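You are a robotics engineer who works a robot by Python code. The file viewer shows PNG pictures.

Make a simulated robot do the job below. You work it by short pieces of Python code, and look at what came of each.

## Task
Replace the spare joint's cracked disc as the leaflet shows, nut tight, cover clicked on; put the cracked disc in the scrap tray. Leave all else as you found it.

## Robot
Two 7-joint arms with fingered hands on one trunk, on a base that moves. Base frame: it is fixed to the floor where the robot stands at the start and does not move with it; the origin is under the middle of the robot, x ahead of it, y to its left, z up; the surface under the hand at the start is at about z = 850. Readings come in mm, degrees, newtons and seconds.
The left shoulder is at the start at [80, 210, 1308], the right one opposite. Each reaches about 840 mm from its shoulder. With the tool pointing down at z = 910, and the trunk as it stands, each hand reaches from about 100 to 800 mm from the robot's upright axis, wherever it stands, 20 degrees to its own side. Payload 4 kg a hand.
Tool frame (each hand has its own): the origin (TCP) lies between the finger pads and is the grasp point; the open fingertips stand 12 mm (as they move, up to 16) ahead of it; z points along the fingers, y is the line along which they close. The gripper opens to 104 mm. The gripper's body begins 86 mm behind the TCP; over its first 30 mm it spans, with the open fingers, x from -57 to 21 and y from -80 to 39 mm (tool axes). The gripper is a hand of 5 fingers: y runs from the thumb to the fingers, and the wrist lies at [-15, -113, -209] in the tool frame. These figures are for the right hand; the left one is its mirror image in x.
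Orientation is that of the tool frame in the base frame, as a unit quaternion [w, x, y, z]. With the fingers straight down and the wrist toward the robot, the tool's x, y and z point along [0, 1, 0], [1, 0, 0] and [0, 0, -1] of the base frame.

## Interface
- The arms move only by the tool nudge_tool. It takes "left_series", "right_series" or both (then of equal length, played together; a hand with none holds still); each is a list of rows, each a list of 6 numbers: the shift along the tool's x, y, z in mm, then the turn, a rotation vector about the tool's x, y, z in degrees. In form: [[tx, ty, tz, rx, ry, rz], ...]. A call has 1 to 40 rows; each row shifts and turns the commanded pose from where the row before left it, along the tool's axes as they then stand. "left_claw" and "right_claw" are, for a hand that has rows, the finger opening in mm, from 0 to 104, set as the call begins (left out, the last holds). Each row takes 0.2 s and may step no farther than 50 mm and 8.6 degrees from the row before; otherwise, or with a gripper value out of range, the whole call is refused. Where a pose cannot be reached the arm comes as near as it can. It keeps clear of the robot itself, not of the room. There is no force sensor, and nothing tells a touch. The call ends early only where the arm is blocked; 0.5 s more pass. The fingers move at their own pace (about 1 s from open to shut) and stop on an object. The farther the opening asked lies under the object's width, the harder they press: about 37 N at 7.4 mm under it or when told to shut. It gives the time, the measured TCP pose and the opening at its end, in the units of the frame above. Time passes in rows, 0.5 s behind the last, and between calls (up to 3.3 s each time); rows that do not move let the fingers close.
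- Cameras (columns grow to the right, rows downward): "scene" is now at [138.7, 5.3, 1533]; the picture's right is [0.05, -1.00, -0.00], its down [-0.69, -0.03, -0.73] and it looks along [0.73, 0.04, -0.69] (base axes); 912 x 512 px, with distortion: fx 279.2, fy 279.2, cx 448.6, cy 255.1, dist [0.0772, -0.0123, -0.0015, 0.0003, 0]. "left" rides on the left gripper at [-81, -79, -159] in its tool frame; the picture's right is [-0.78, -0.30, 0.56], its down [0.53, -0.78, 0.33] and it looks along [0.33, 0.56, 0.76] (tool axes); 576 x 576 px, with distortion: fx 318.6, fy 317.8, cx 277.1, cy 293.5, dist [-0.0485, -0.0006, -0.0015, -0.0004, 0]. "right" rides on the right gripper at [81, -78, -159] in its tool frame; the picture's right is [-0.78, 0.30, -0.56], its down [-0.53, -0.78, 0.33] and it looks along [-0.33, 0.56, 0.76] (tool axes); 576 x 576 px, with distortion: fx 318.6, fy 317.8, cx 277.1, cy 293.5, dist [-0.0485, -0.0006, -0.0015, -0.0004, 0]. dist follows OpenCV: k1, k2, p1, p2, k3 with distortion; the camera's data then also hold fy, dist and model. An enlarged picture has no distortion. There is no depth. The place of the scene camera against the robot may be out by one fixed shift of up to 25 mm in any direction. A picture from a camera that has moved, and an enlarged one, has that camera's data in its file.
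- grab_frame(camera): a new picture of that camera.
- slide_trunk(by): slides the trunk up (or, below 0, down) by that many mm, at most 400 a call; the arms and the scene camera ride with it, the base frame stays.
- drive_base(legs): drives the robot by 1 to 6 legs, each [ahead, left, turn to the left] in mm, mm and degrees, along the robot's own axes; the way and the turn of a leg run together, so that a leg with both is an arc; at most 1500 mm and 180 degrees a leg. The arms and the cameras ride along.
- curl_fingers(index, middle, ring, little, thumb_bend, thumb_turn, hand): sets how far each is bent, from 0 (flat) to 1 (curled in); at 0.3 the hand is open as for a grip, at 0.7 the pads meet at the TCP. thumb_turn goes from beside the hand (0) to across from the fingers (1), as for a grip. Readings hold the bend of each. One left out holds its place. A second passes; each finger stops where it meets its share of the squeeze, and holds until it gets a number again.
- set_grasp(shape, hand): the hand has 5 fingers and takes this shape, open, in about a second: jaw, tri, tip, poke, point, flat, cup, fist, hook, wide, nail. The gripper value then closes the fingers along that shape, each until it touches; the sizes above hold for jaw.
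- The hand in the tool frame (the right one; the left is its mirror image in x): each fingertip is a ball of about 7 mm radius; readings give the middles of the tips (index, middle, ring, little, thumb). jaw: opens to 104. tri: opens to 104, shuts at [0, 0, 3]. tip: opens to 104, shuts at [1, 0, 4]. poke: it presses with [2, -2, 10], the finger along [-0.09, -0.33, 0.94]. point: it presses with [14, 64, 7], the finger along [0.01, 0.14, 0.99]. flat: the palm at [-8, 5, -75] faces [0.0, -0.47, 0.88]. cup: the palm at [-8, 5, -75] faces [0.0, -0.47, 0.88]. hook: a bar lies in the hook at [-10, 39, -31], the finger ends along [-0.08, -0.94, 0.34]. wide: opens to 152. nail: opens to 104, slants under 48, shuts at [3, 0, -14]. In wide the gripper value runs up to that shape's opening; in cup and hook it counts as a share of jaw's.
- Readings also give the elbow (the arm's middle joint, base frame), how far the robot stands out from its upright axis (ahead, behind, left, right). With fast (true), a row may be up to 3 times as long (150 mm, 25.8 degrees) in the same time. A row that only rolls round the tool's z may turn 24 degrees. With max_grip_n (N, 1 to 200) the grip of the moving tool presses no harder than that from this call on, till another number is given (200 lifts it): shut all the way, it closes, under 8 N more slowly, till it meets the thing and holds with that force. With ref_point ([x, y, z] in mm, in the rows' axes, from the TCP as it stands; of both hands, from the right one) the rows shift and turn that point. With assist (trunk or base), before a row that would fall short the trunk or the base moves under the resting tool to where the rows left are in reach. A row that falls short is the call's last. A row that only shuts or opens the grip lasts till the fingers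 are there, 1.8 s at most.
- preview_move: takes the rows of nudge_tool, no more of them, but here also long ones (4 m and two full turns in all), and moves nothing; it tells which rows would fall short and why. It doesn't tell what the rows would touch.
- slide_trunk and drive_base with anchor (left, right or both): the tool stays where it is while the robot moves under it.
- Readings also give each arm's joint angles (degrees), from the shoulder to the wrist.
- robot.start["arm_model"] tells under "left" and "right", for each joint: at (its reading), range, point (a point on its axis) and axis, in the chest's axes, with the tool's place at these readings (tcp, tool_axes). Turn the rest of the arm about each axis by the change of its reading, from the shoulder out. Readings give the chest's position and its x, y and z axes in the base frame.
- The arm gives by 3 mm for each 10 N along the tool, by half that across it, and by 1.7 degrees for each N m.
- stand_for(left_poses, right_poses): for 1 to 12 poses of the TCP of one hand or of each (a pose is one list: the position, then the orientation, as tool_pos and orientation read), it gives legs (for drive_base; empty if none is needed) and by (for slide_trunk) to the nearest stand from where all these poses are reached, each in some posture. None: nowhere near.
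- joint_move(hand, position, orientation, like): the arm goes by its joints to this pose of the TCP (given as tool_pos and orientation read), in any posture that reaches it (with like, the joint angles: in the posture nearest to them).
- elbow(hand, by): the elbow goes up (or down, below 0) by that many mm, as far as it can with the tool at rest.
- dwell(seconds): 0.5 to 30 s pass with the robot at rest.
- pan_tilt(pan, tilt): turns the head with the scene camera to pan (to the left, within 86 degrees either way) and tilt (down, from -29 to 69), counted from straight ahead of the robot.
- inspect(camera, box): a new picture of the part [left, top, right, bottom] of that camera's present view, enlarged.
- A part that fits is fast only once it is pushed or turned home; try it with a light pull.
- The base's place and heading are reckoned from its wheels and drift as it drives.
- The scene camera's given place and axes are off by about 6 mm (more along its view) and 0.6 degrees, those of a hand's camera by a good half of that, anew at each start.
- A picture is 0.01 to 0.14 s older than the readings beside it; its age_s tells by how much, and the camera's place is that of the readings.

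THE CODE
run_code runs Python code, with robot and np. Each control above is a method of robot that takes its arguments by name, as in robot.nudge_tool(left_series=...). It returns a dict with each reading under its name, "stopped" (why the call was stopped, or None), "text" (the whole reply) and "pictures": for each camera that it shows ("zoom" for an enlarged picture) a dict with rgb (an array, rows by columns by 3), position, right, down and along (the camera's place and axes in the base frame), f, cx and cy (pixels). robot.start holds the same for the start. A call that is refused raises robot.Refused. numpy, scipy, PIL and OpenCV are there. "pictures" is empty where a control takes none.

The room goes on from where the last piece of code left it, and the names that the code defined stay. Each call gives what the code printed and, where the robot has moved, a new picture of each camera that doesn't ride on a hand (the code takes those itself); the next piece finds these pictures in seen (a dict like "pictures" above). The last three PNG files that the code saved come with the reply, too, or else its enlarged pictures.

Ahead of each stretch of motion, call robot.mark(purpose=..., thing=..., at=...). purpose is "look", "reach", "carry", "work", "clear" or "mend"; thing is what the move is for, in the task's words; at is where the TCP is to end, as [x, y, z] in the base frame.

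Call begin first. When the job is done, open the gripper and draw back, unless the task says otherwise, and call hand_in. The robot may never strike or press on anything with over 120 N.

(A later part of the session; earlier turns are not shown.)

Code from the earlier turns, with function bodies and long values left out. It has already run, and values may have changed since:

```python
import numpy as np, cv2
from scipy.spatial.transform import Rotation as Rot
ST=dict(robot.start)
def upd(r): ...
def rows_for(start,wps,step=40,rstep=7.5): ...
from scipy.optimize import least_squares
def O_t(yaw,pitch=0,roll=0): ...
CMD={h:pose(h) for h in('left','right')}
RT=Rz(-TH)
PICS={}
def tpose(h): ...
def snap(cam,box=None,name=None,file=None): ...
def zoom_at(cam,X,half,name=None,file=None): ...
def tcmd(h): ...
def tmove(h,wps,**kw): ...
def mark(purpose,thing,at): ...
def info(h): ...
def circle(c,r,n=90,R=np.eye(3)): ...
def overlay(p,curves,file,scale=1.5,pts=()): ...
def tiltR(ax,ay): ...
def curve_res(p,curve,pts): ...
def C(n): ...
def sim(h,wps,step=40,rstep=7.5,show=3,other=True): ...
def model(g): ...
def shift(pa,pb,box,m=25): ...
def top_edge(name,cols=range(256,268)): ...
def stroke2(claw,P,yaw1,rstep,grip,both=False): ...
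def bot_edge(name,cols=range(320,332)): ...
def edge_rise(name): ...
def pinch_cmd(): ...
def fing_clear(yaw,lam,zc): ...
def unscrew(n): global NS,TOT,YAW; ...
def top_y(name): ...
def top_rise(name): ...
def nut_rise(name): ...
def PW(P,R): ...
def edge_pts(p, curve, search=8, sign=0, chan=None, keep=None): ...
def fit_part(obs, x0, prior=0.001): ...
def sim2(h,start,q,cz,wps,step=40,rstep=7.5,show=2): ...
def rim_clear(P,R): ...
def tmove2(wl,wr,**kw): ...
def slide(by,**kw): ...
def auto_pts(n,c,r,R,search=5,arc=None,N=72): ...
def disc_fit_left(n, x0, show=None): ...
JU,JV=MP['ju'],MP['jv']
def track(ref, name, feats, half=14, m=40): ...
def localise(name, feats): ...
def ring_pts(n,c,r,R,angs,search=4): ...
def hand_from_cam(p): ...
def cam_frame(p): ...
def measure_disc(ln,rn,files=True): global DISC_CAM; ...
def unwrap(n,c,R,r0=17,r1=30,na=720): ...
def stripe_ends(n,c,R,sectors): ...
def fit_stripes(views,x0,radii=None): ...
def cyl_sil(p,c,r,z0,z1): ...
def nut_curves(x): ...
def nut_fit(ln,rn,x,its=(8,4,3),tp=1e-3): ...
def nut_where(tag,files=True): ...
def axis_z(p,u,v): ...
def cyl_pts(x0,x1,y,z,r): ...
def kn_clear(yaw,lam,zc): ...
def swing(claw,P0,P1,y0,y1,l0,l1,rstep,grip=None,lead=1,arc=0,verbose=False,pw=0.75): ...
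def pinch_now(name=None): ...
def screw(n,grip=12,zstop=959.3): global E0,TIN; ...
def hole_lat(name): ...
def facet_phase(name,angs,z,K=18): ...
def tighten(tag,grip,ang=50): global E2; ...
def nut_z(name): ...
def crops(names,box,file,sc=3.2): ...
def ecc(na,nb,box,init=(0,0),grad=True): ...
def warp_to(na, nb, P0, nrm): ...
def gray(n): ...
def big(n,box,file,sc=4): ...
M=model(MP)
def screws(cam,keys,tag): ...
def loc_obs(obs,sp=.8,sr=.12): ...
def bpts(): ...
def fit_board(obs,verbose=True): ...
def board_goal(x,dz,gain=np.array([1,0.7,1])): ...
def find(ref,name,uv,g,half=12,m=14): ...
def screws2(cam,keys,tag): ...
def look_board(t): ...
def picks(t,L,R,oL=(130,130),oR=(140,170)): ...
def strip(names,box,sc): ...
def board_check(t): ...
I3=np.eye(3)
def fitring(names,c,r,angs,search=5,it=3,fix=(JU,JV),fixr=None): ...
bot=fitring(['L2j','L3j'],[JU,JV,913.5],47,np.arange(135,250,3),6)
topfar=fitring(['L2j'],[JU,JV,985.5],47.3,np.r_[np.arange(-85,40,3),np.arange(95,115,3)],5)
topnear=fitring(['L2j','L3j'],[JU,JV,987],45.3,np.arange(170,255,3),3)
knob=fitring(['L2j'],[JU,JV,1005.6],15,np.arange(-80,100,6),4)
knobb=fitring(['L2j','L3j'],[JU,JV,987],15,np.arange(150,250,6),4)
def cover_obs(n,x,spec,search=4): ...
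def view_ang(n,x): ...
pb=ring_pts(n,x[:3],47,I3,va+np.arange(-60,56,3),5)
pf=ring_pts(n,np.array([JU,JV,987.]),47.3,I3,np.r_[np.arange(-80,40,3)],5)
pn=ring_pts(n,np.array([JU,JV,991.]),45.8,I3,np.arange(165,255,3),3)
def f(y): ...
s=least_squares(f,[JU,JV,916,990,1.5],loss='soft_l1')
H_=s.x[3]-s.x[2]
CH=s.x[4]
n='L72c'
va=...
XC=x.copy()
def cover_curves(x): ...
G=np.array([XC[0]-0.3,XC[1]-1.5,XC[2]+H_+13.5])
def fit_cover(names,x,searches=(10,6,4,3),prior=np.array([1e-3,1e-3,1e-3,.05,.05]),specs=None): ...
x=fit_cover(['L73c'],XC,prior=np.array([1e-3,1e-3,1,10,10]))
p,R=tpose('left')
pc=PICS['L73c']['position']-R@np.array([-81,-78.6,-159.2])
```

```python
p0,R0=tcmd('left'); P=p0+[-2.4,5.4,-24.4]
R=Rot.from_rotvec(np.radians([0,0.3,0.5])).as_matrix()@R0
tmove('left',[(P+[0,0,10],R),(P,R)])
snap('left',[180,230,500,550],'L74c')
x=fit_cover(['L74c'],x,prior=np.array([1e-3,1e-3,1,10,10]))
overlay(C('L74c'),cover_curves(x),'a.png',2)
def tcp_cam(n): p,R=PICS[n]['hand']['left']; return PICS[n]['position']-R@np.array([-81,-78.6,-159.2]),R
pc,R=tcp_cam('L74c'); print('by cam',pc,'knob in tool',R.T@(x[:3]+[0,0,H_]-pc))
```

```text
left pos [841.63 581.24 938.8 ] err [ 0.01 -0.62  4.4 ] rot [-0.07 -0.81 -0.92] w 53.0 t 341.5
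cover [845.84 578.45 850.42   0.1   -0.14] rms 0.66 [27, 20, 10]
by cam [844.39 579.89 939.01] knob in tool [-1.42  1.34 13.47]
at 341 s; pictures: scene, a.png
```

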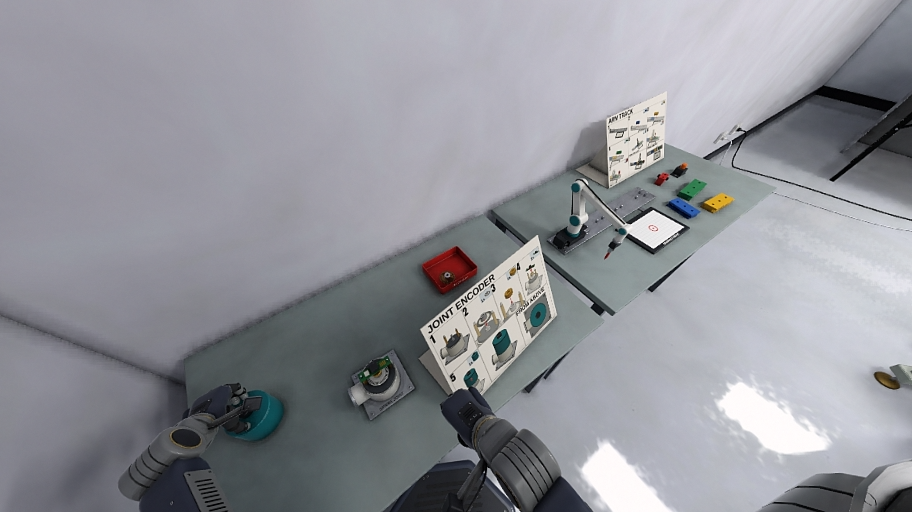

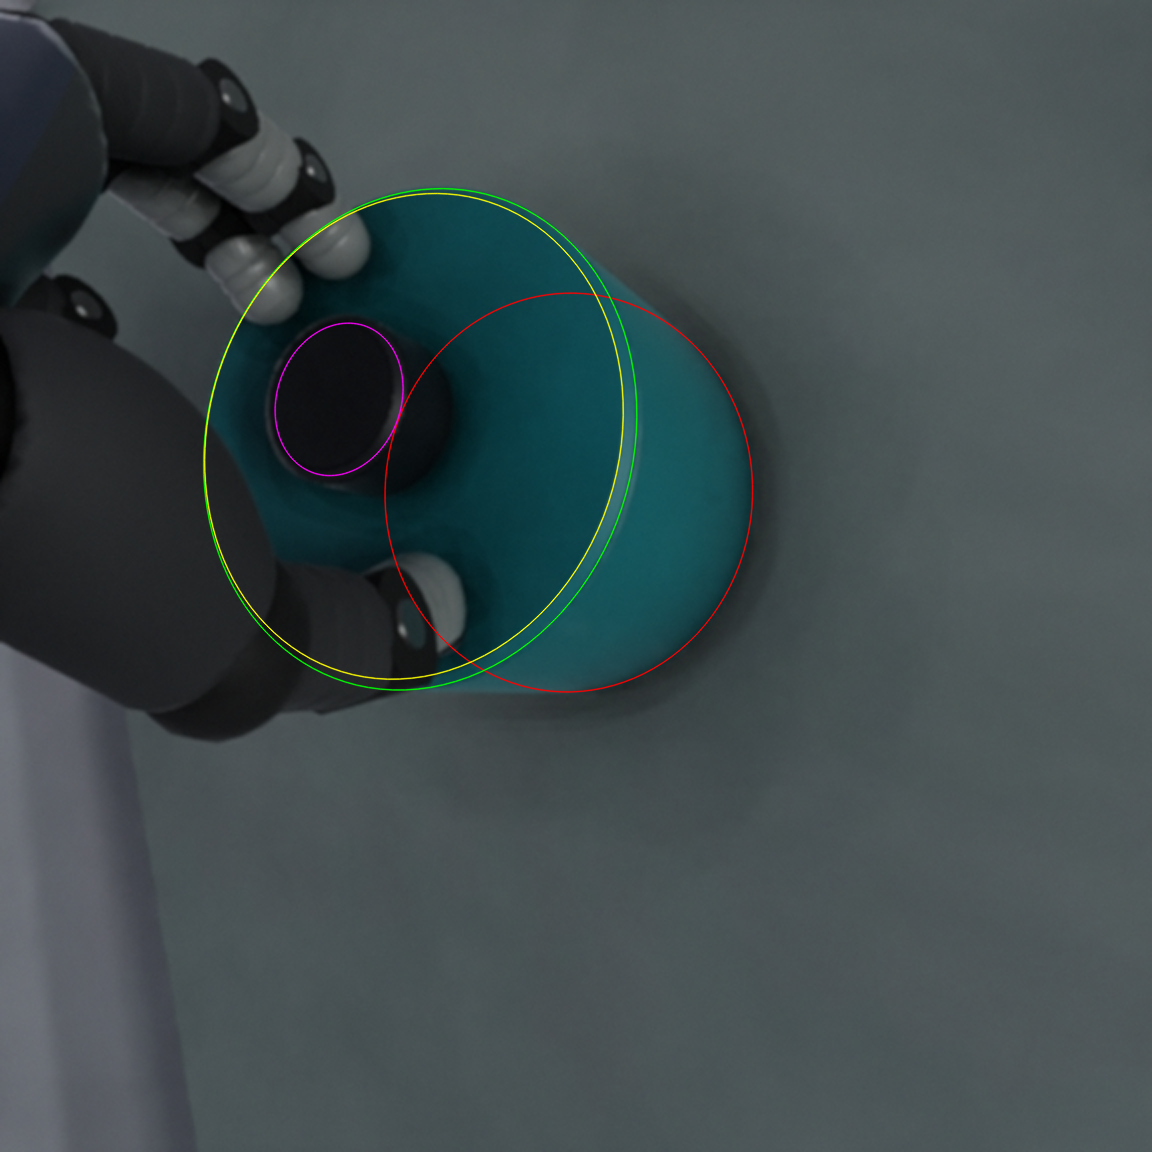

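```python
p0,R0=tcmd('left')
tmove('left',[(p0+[0.4,-0.9,0],R0)],claw=0,max_grip_n=16,hold=2)
snap('left',[180,230,500,550],'L75c')
x=fit_cover(['L75c'],x,prior=np.array([1e-3,1e-3,1e-3,.05,.05]))
overlay(C('L75c'),cover_curves(x),'a.png',2); print(ST['left_fingertips'])
pc,R=tcp_cam('L75c'); print('by cam',pc,'knob in tool',R.T@(x[:3]+tiltR(x[3],x[4])[:,2]*H_-pc))
```

```text
left pos [843.37 579.03 939.  ] err [ 1.35 -1.94  4.6 ] rot [-0.07 -0.81 -0.92] w 21.3 t 344.5
cover [844.17 578.79 850.57   0.17  -0.03] rms 0.59 [26, 20, 14]
[[-8.3, 16.9, 3.5], [8.7, 16.1, 2.8], [25.6, -3.9, -65.2], [36.7, -5.2, -70.1], [0.7, -20.1, 2.8]]
by cam [844.26 578.87 938.51] knob in tool [-0.29 -0.24 12.82]
at 345 s; pictures: scene, a.png
```

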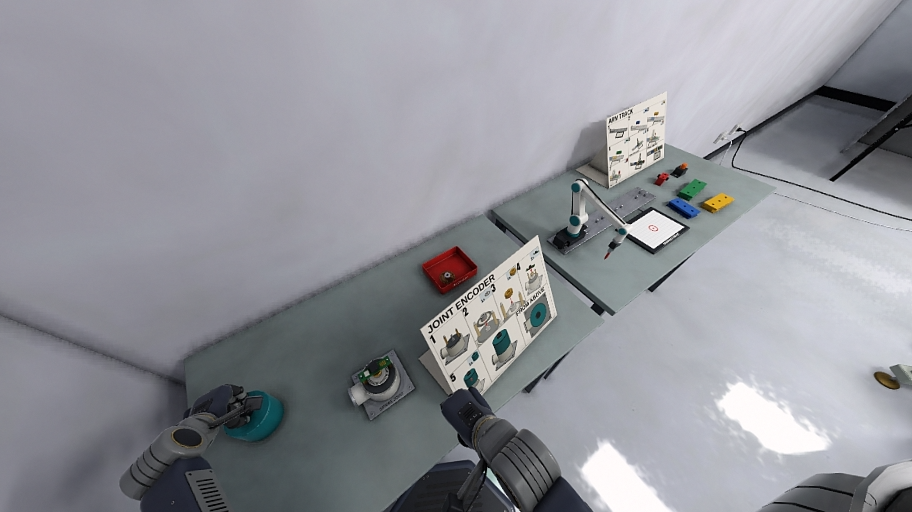

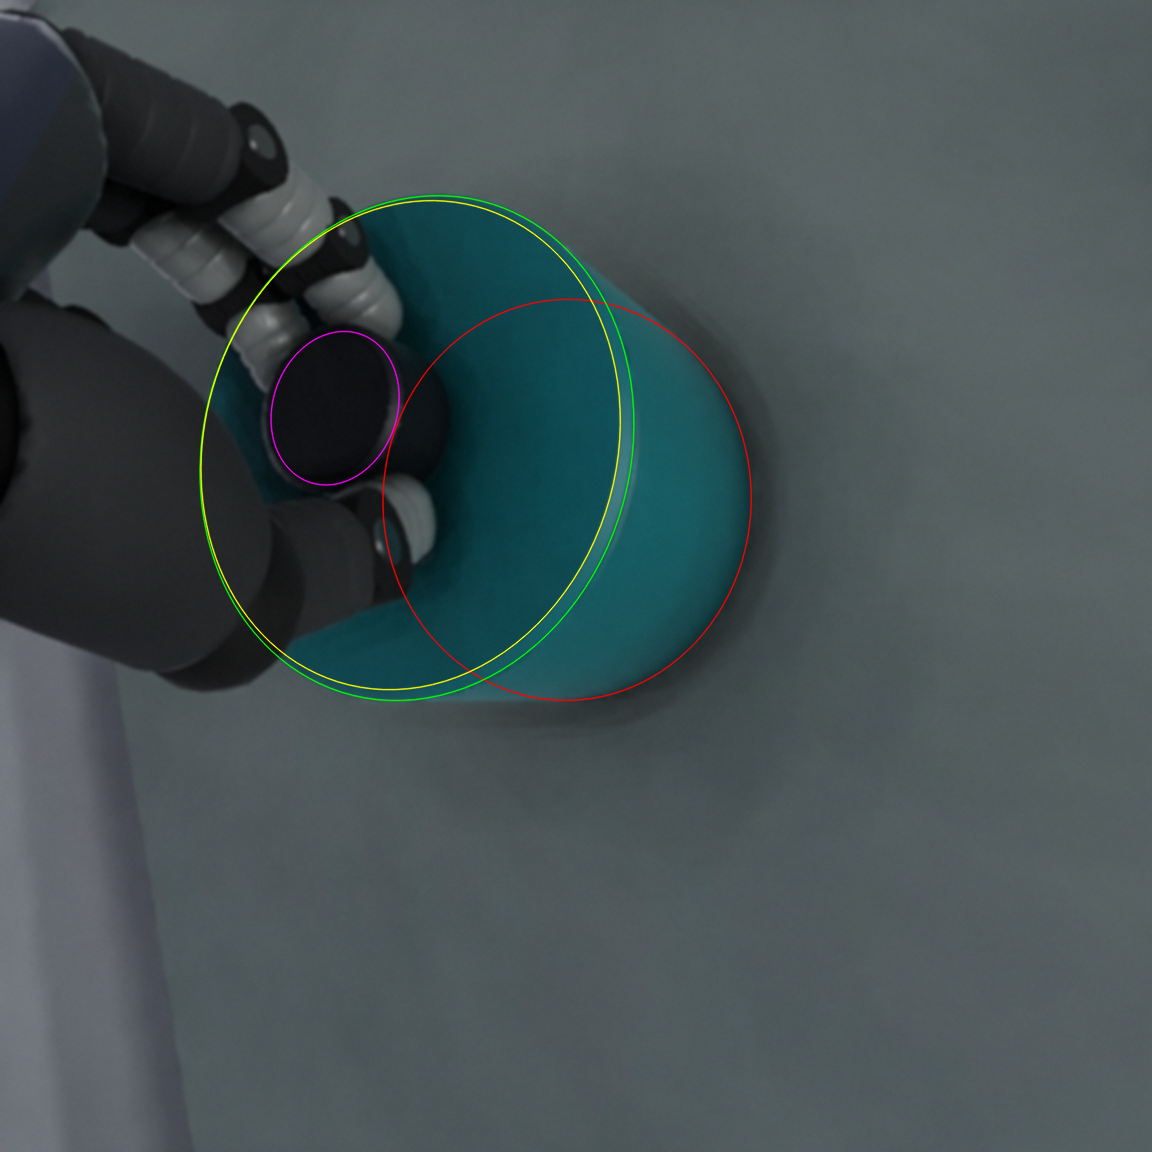

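```python
p0,R0=tcmd('left'); Q=R0@O_t(0).T
W_=[(p0+[0,0,12],R0,12),(p0+[-3,-8,50],Q@O_t(-2)),(np.array([822,520,1045.]),Q@O_t(-9)),(np.array([790,440,1080.]),Q@O_t(-17)),(np.array([757,350,1086.]),Q@O_t(-26)),(np.array([743,311,1083.]),Q@O_t(-29)),(np.array([739.5,298.5,1078.]),Q@O_t(-30))]
sim('left',[(w[0],w[1]) for w in W_],show=2)
```

```text
0 [842. 581. 946.] [ 14.  -6.  33.  89.  16. -49. -22.] e 0.0 cam 290 other 108 ('elbow', 'cam') elb [ 442.  507. 1167.]
2 [ 833.  555. 1005.] [ 13.  -8.  31. 102.  16. -60. -20.] e 0.0 cam 276 other 112 ('elbow', 'cam') elb [ 432.  512. 1169.]
4 [ 822.  520. 1045.] [ 10. -10.  28. 111.  15. -67. -16.] e 0.0 cam 259 other 117 ('elbow', 'cam') elb [ 427.  518. 1170.]
6 [ 801.  467. 1068.] [  6. -13.  22. 118.  11. -70. -10.] e 0.0 cam 225 other 130 ('elbow', 'cam') elb [ 414.  531. 1174.]
8 [ 779.  410. 1082.] [  1. -14.  14. 122.   5. -72.  -3.] e 0.0 cam 192 other 143 ('elbow', 'cam') elb [ 413.  543. 1176.]
10 [ 757.  350. 1086.] [ -5. -12.   6. 122.  -1. -73.   4.] e 0.0 fing 153 other 152 ('elbow', 'cam') elb [ 424.  550. 1174.]
12 [ 743.  311. 1083.] [ -9. -10.   0. 120.  -6. -74.  10.] e 0.0 fing 111 other 139 ('fore', 'cam') elb [ 436.  549. 1172.]
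13 [ 740.  299. 1078.] [-10. -10.  -1. 119.  -7. -73.  11.] e 0.0 fing 97 other 133 ('cam', 'hand') elb [ 440.  549. 1171.]
at 345 s; pictures: none, as the robot has not moved
```

```python
w=[(RT.T@np.array(x_[0],float),RT.T@x_[1])+tuple(x_[2:]) for x_ in W_]
rows,end=rows_for(CMD['left'],w,36,7.5)
pv=robot.preview_move(left_series=rows); print(pv['text'][:500])
print([j['range'] for j in robot.start['arm_model']['left']['joints']] if 'joints' in robot.start['arm_model']['left'] else robot.start['arm_model']['left'].keys())
```

```text
every row is in reach
left fingertips at the last pose, as now bent (base frame): [[797.0, -13.0, 1079.0], [811.0, -1.0, 1080.0], [810.0, 25.0, 1148.0], [820.0, 33.0, 1153.0], [782.0, 21.0, 1080.0]]
dict_keys(['at', 'range', 'point', 'axis', 'slides', 'tcp', 'tool_axes'])
at 345 s; pictures: scene
```

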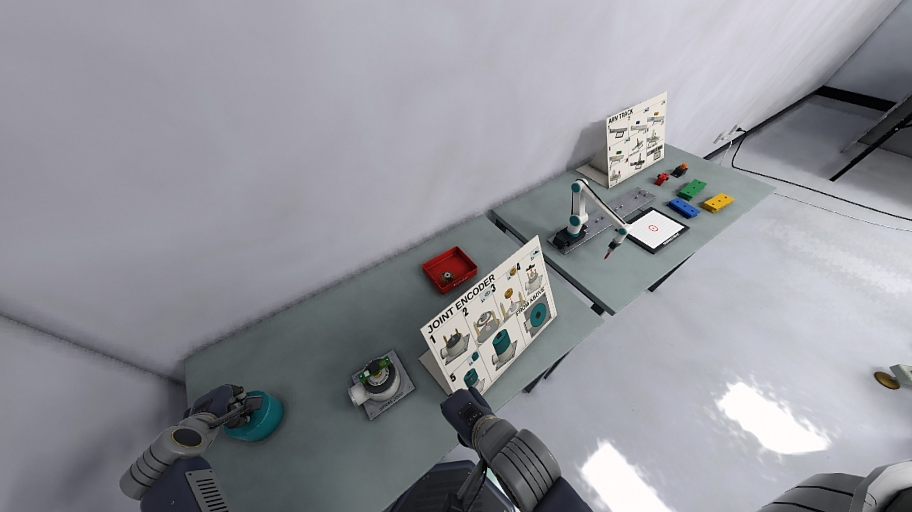

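```python
mark('carry','cover',(739.5,298.5,1082))
tmove('left',W_,step=36)
def look_cover(t,zc):
    snap('left',[180,230,500,550],'L%sc'%t); zoom_at('right',np.array([JU,JV,zc+25.]),80,'R%sc'%t)
    loc_obs(screws2('left',['sFR','sFL'],'L'+t)); loc_obs(screws2('right',['sFL','sFR'],'R'+t))
look_cover('76',995)
pc,R=tcp_cam('L76c'); x0=np.r_[pc+R@np.array([-0.3,-0.3,87.9]),0,0]; print(x0)
overlay(C('L76c'),cover_curves(x0),'a.png',2); overlay(C('R76c'),cover_curves(x0),'b.png',2); print(ST['left_fingertips'])
```

```text
left pos [ 738.68  296.34 1083.3 ] err [-0.82 -2.16  5.3 ] rot [-0.   -0.3  -0.83] w 21.4 t 348.5
left loc [-0.03 -0.04  0.45  0.02 -0.01 -0.07] [ 0.7 -0.2 -0.8  0.2]
right loc [-0.17 -0.16  0.22  0.04 -0.   -0.08] [ 0.3 -0.9 -0.2  1. ]
[738.99 297.22 992.9    0.     0.  ]
[[-7.8, 16.7, 4.8], [8.7, 16.1, 2.8], [25.2, -3.8, -65.6], [36.7, -5.2, -70.1], [-1.3, -20.5, 2.7]]
at 349 s; pictures: scene, a.png, b.png
```

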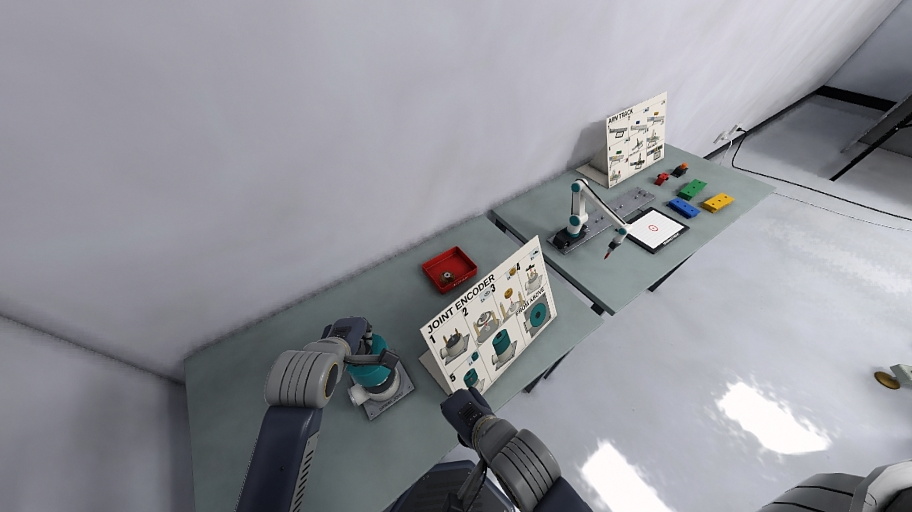

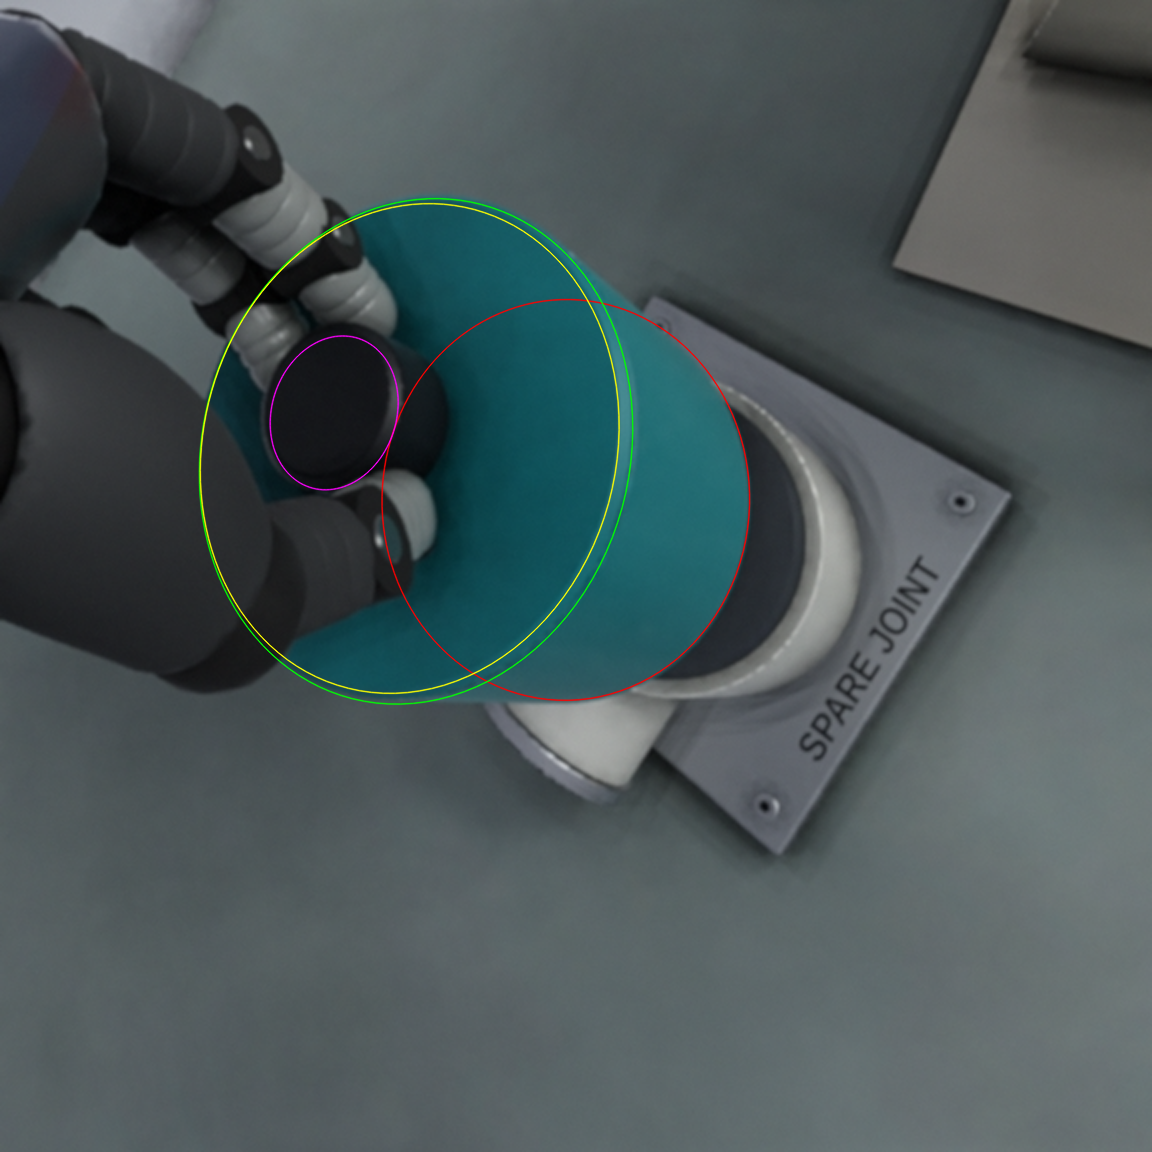

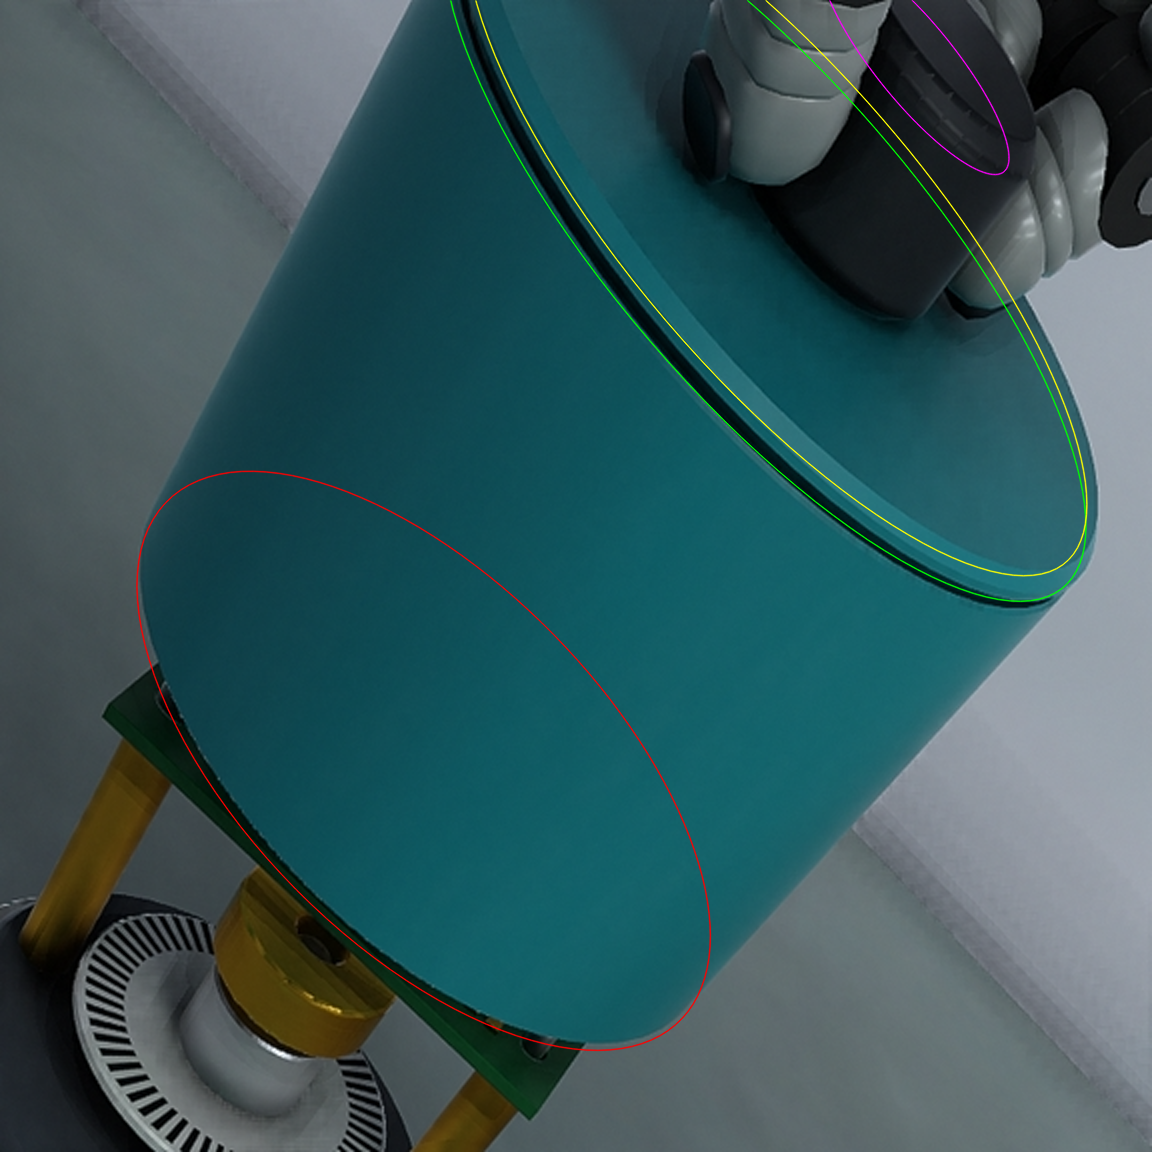

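```python
def rspec(n,x):
    va=view_ang(n,x); return [(0,47,va+np.arange(-76,77,4)),(H_,47-CH,va+np.r_[np.arange(-40,70,5),np.arange(110,150,4)])]
xr=fit_cover(['R76c'],x0+[0.5,0,2,0,0],searches=(5,3,2,2),specs={'R76c':rspec('R76c',x0)})
xl=fit_cover(['L76c'],x0+[0,0,1,0,0],searches=(4,3,2,2))
x76=fit_cover(['L76c','R76c'],(xr+xl)/2,searches=(4,3,2,2),specs={'R76c':rspec('R76c',x0)})
overlay(C('L76c'),cover_curves(x76)+[circle([JU,JV,913.8],42.5),circle([JU,JV,913],47)],'a.png',2); overlay(C('R76c'),cover_curves(x76),'b.png',2,pts=[M[k] for k in('bFL','bFR','pinL','pinR','nut')])
```

```text
cover [737.53 297.76 995.08   0.91   0.38] rms 0.34 [39, 31]
cover [738.64 298.01 992.72   0.95   0.62] rms 0.34 [29, 20, 14]
cover [738.16 297.69 994.74   0.85   0.43] rms 0.56 [28, 20, 7, 39, 31]
at 349 s; pictures: a.png, b.png
```

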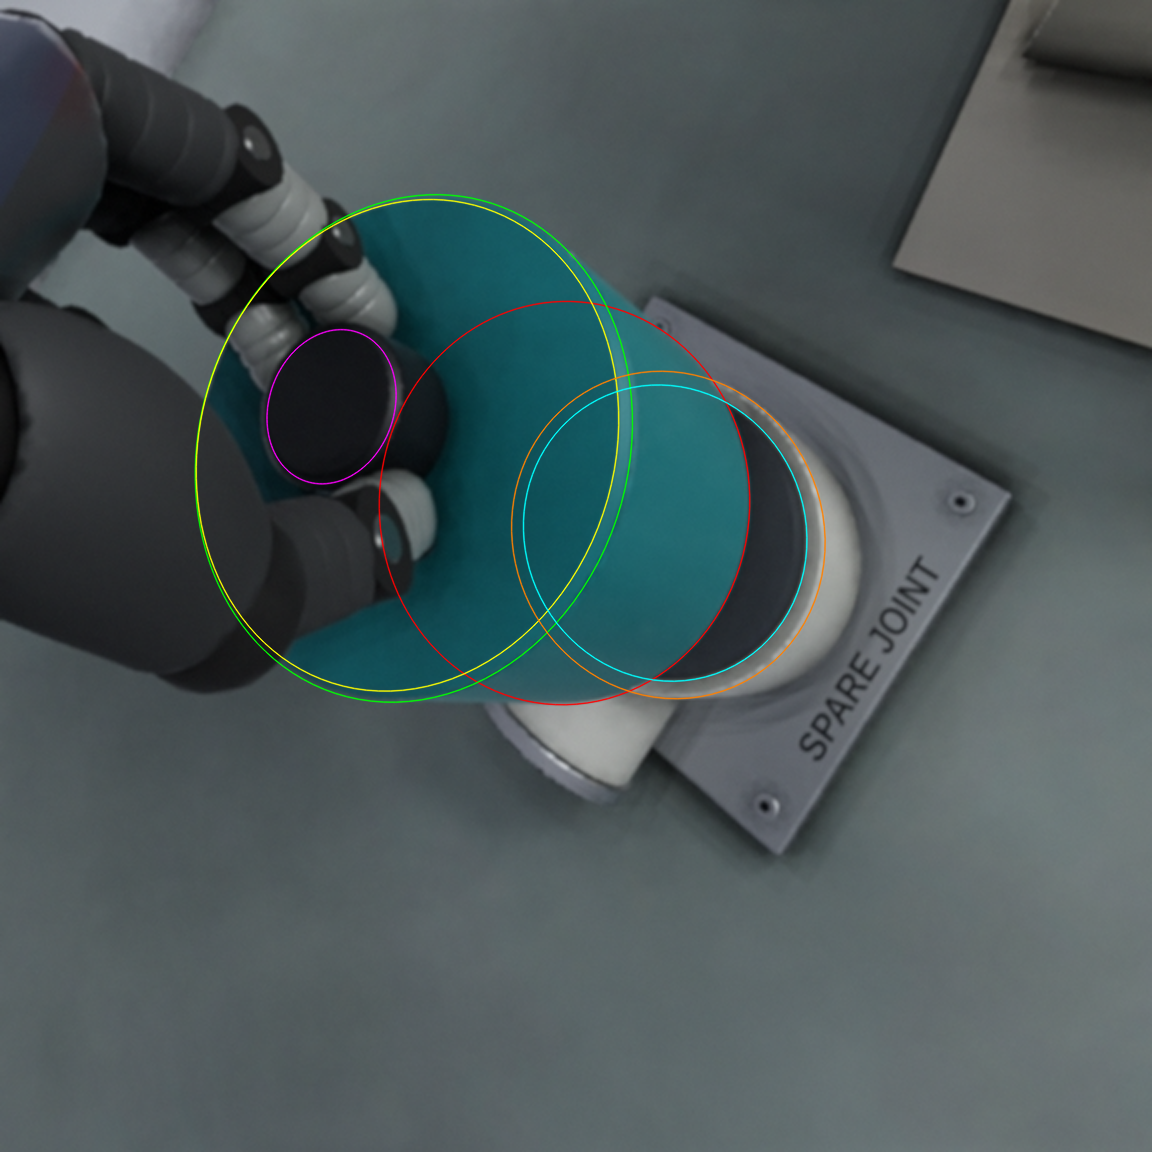

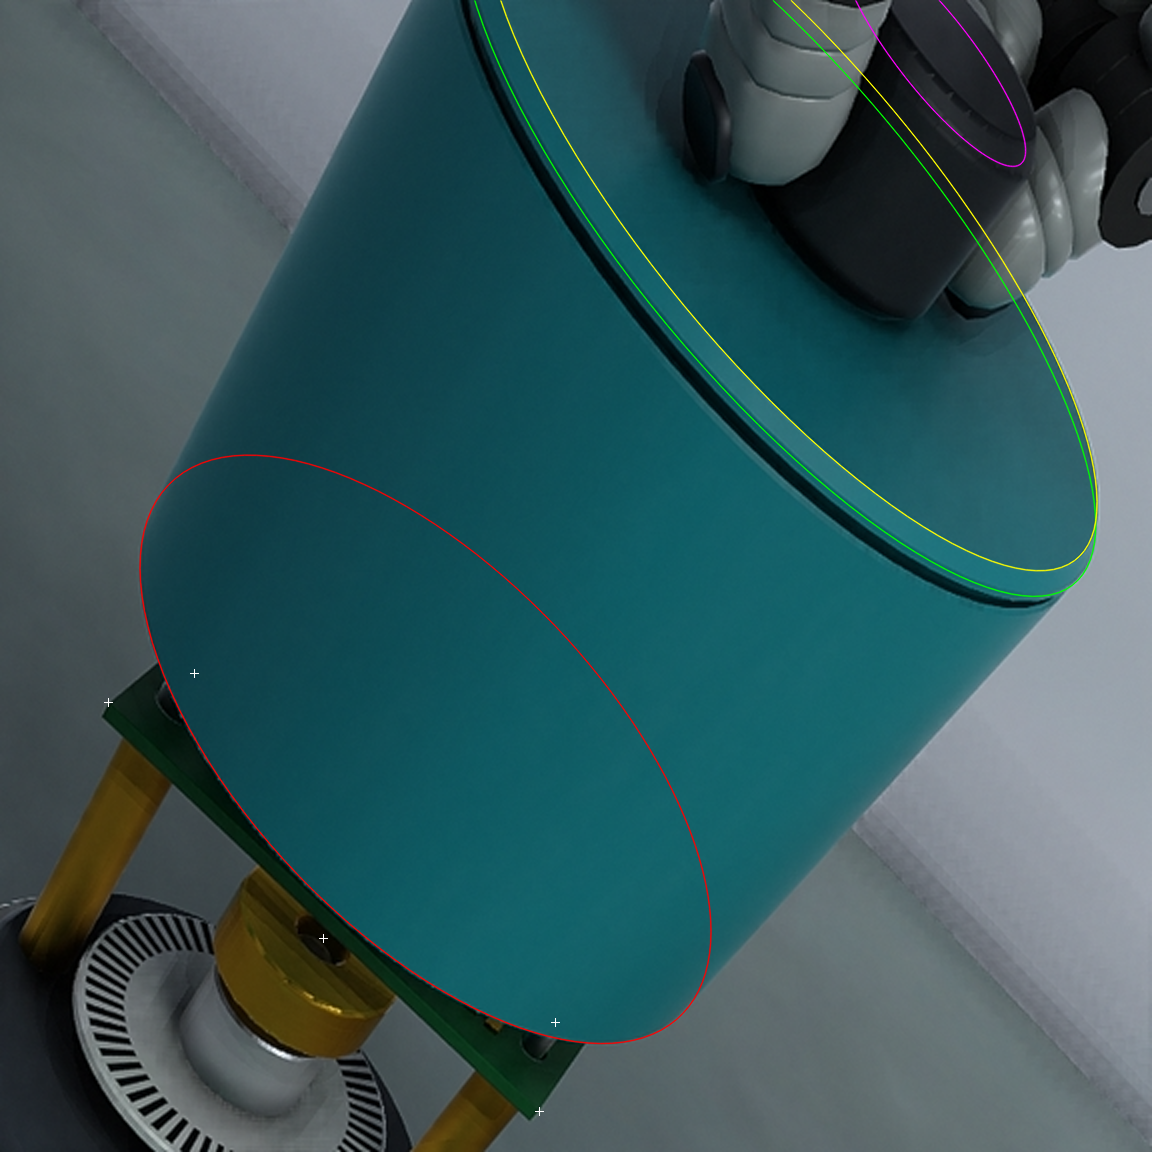

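```python
def cover_goal(x,z,name,gain=1.0):
    p,R=tcmd('left'); pa,_=tcp_cam(name)
    Q=tiltR(-x[3]*gain,-x[4]*gain); d=np.array([JU,JV,z])+Q@(pa-x[:3])-pa
    return p+d,Q@R
P,R=cover_goal(x76,973.5,'L76c'); print(P)
tmove('left',[(P+[0,0,12],R),(P,R,6)])
look_cover('77',974)
def fit_both(t,x0):
    L,Rn='L%sc'%t,'R%sc'%t
    xr=fit_cover([Rn],x0,searches=(9,6,4,2,2),specs={Rn:rspec(Rn,x0)})
    x=fit_cover([L,Rn],xr,searches=(4,3,2,2),specs={Rn:rspec(Rn,x0)})
    overlay(C(L),cover_curves(x)+[circle([JU,JV,913.8],42.5)],'a.png',2); overlay(C(Rn),cover_curves(x),'b.png',2,pts=[M[k] for k in('bFL','bFR')])
    print('off',x[:2]-[JU,JV],'top off',(x[:3]+tiltR(x[3],x[4])[:,2]*H_)[:2]-[JU,JV]); return x
def guess(t,x,tprev):
    pa,Ra=tcp_cam('L%sc'%tprev); pb,Rb=tcp_cam('L%sc'%t); Q=Rb@Ra.T
    return np.r_[pb+Q@(x[:3]-pa),x[3:]+np.degrees(Rot.from_matrix(Q).as_rotvec())[:2]]
x77=fit_both('77',guess('77',x76,'76'))
```

```text
[ 739.79  299.69 1056.76]
left pos [ 736.6   299.17 1059.9 ] err [-3.2  -0.53  3.14] rot [-0.15 -0.29 -0.83] w 21.5 t 349.6
left loc [ 0.47 -0.28  0.06 -0.03 -0.07 -0.07] [ 0.3  0.1 -0.4 -0.3]
right loc [-0.2  -0.17  0.21  0.03  0.   -0.08] [ 0.2 -0.8 -0.1  0.9]
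cover [737.64 299.09 973.42  -0.1   -0.15] rms 0.53 [37, 28]
cover [737.81 299.01 973.29  -0.16  -0.12] rms 0.51 [28, 20, 13, 36, 28]
off [-1.29  1.41] top off [-1.45  1.61]
at 350 s; pictures: scene, a.png, b.png
```

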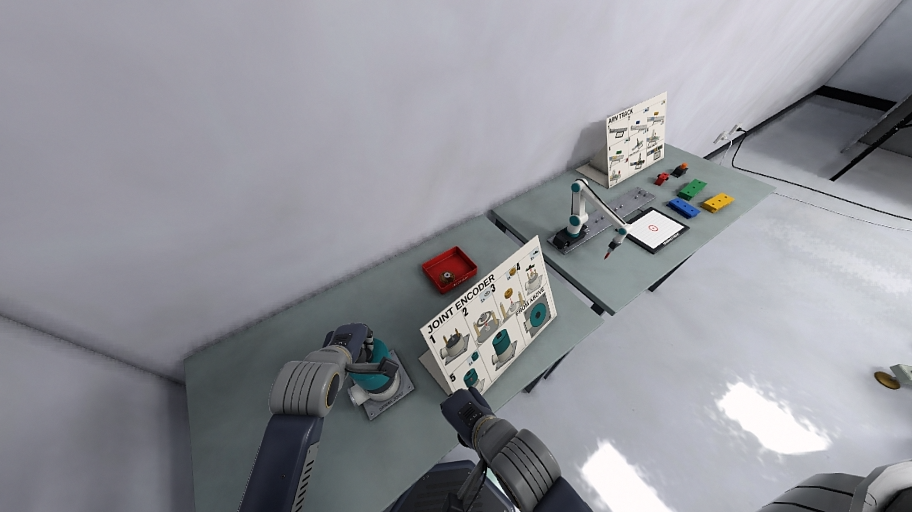

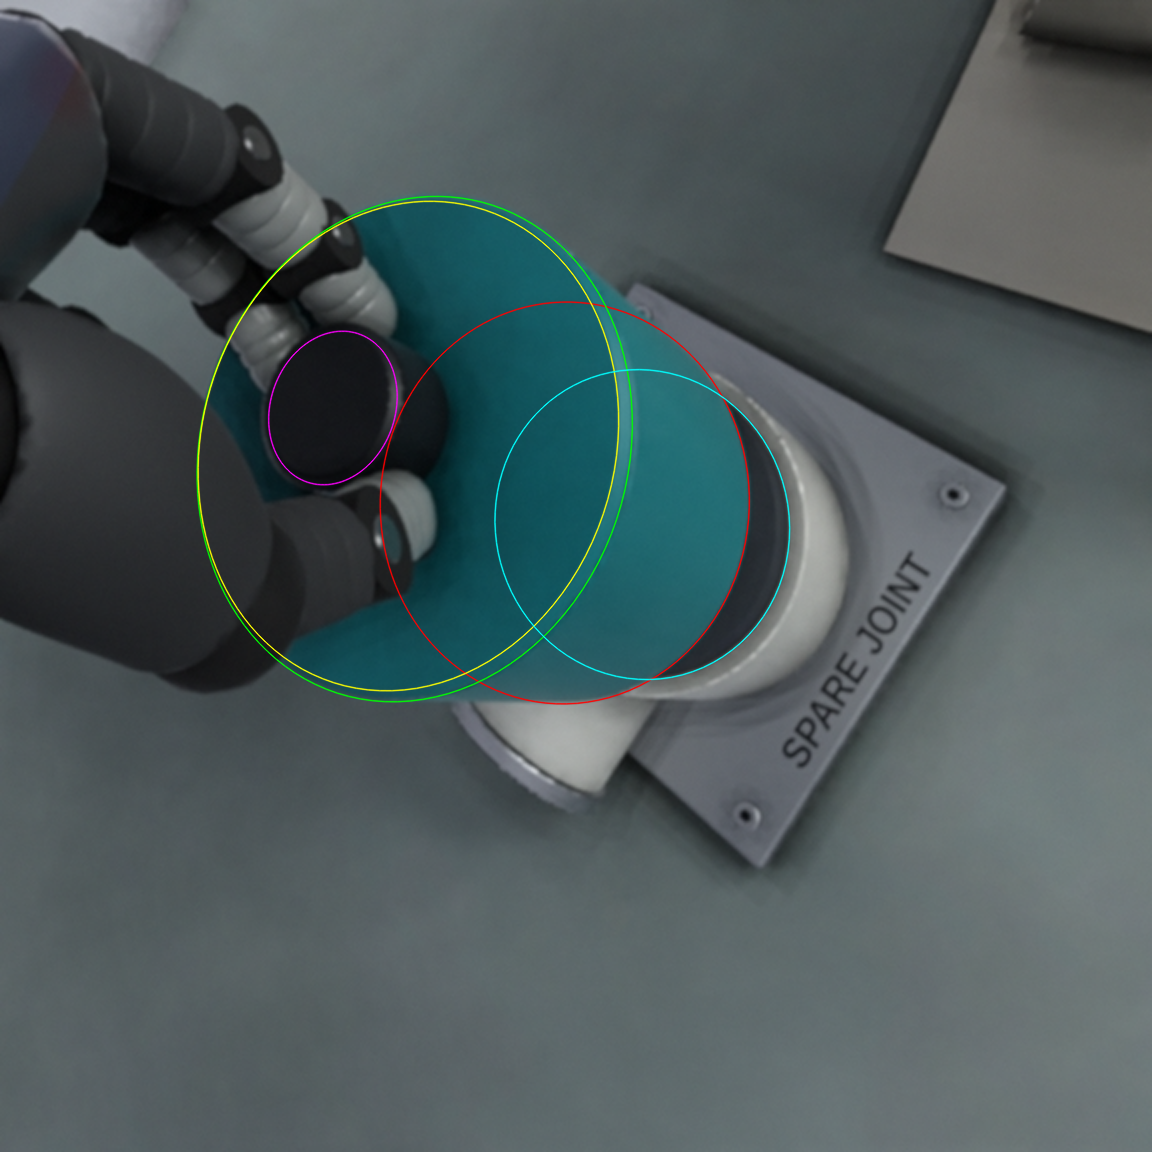

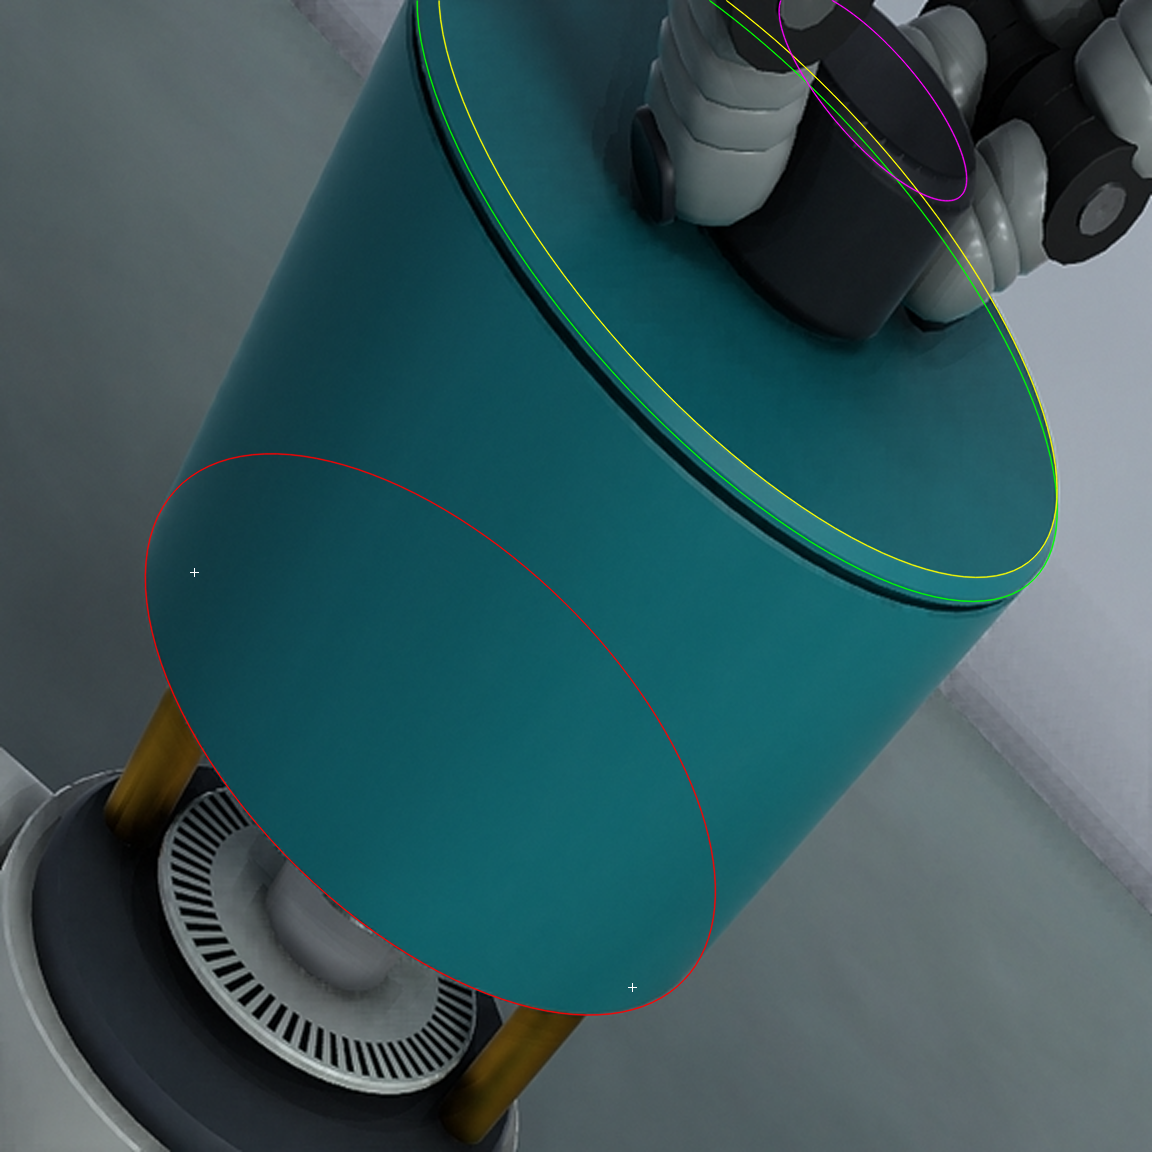

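```python
p0,R=tcmd('left'); d=np.array([1.1,-1.2,0])
tmove('left',[(p0+d+[0,0,-0.7],R),(p0+d+[0,0,-8.5],R,2.7)])
look_cover('78',965); x78=fit_both('78',guess('78',x77,'77')); print(ST['left_fingertips'])
```

```text
left pos [ 738.34  298.03 1052.2 ] err [-2.56 -0.47  3.94] rot [-0.23 -0.37 -0.83] w 21.5 t 350.8
left loc [-0.   -0.    0.11  0.01 -0.   -0.06] [ 0.4  0.1 -0.4 -0.1]
right loc [-0.19 -0.12  0.2   0.04  0.   -0.07] [ 0.2 -0.8 -0.1  0.9]
cover [738.81 297.5  964.68  -0.09  -0.16] rms 0.49 [38, 28]
cover [739.07 297.47 964.48  -0.12  -0.11] rms 0.51 [28, 19, 14, 38, 28]
off [-0.03 -0.13] top off [-0.17  0.03]
[[-7.8, 16.7, 4.8], [8.7, 16.1, 2.8], [25.2, -3.8, -65.6], [36.7, -5.2, -70.1], [-0.2, -20.0, 3.7]]
at 351 s; pictures: scene, a.png, b.png
```

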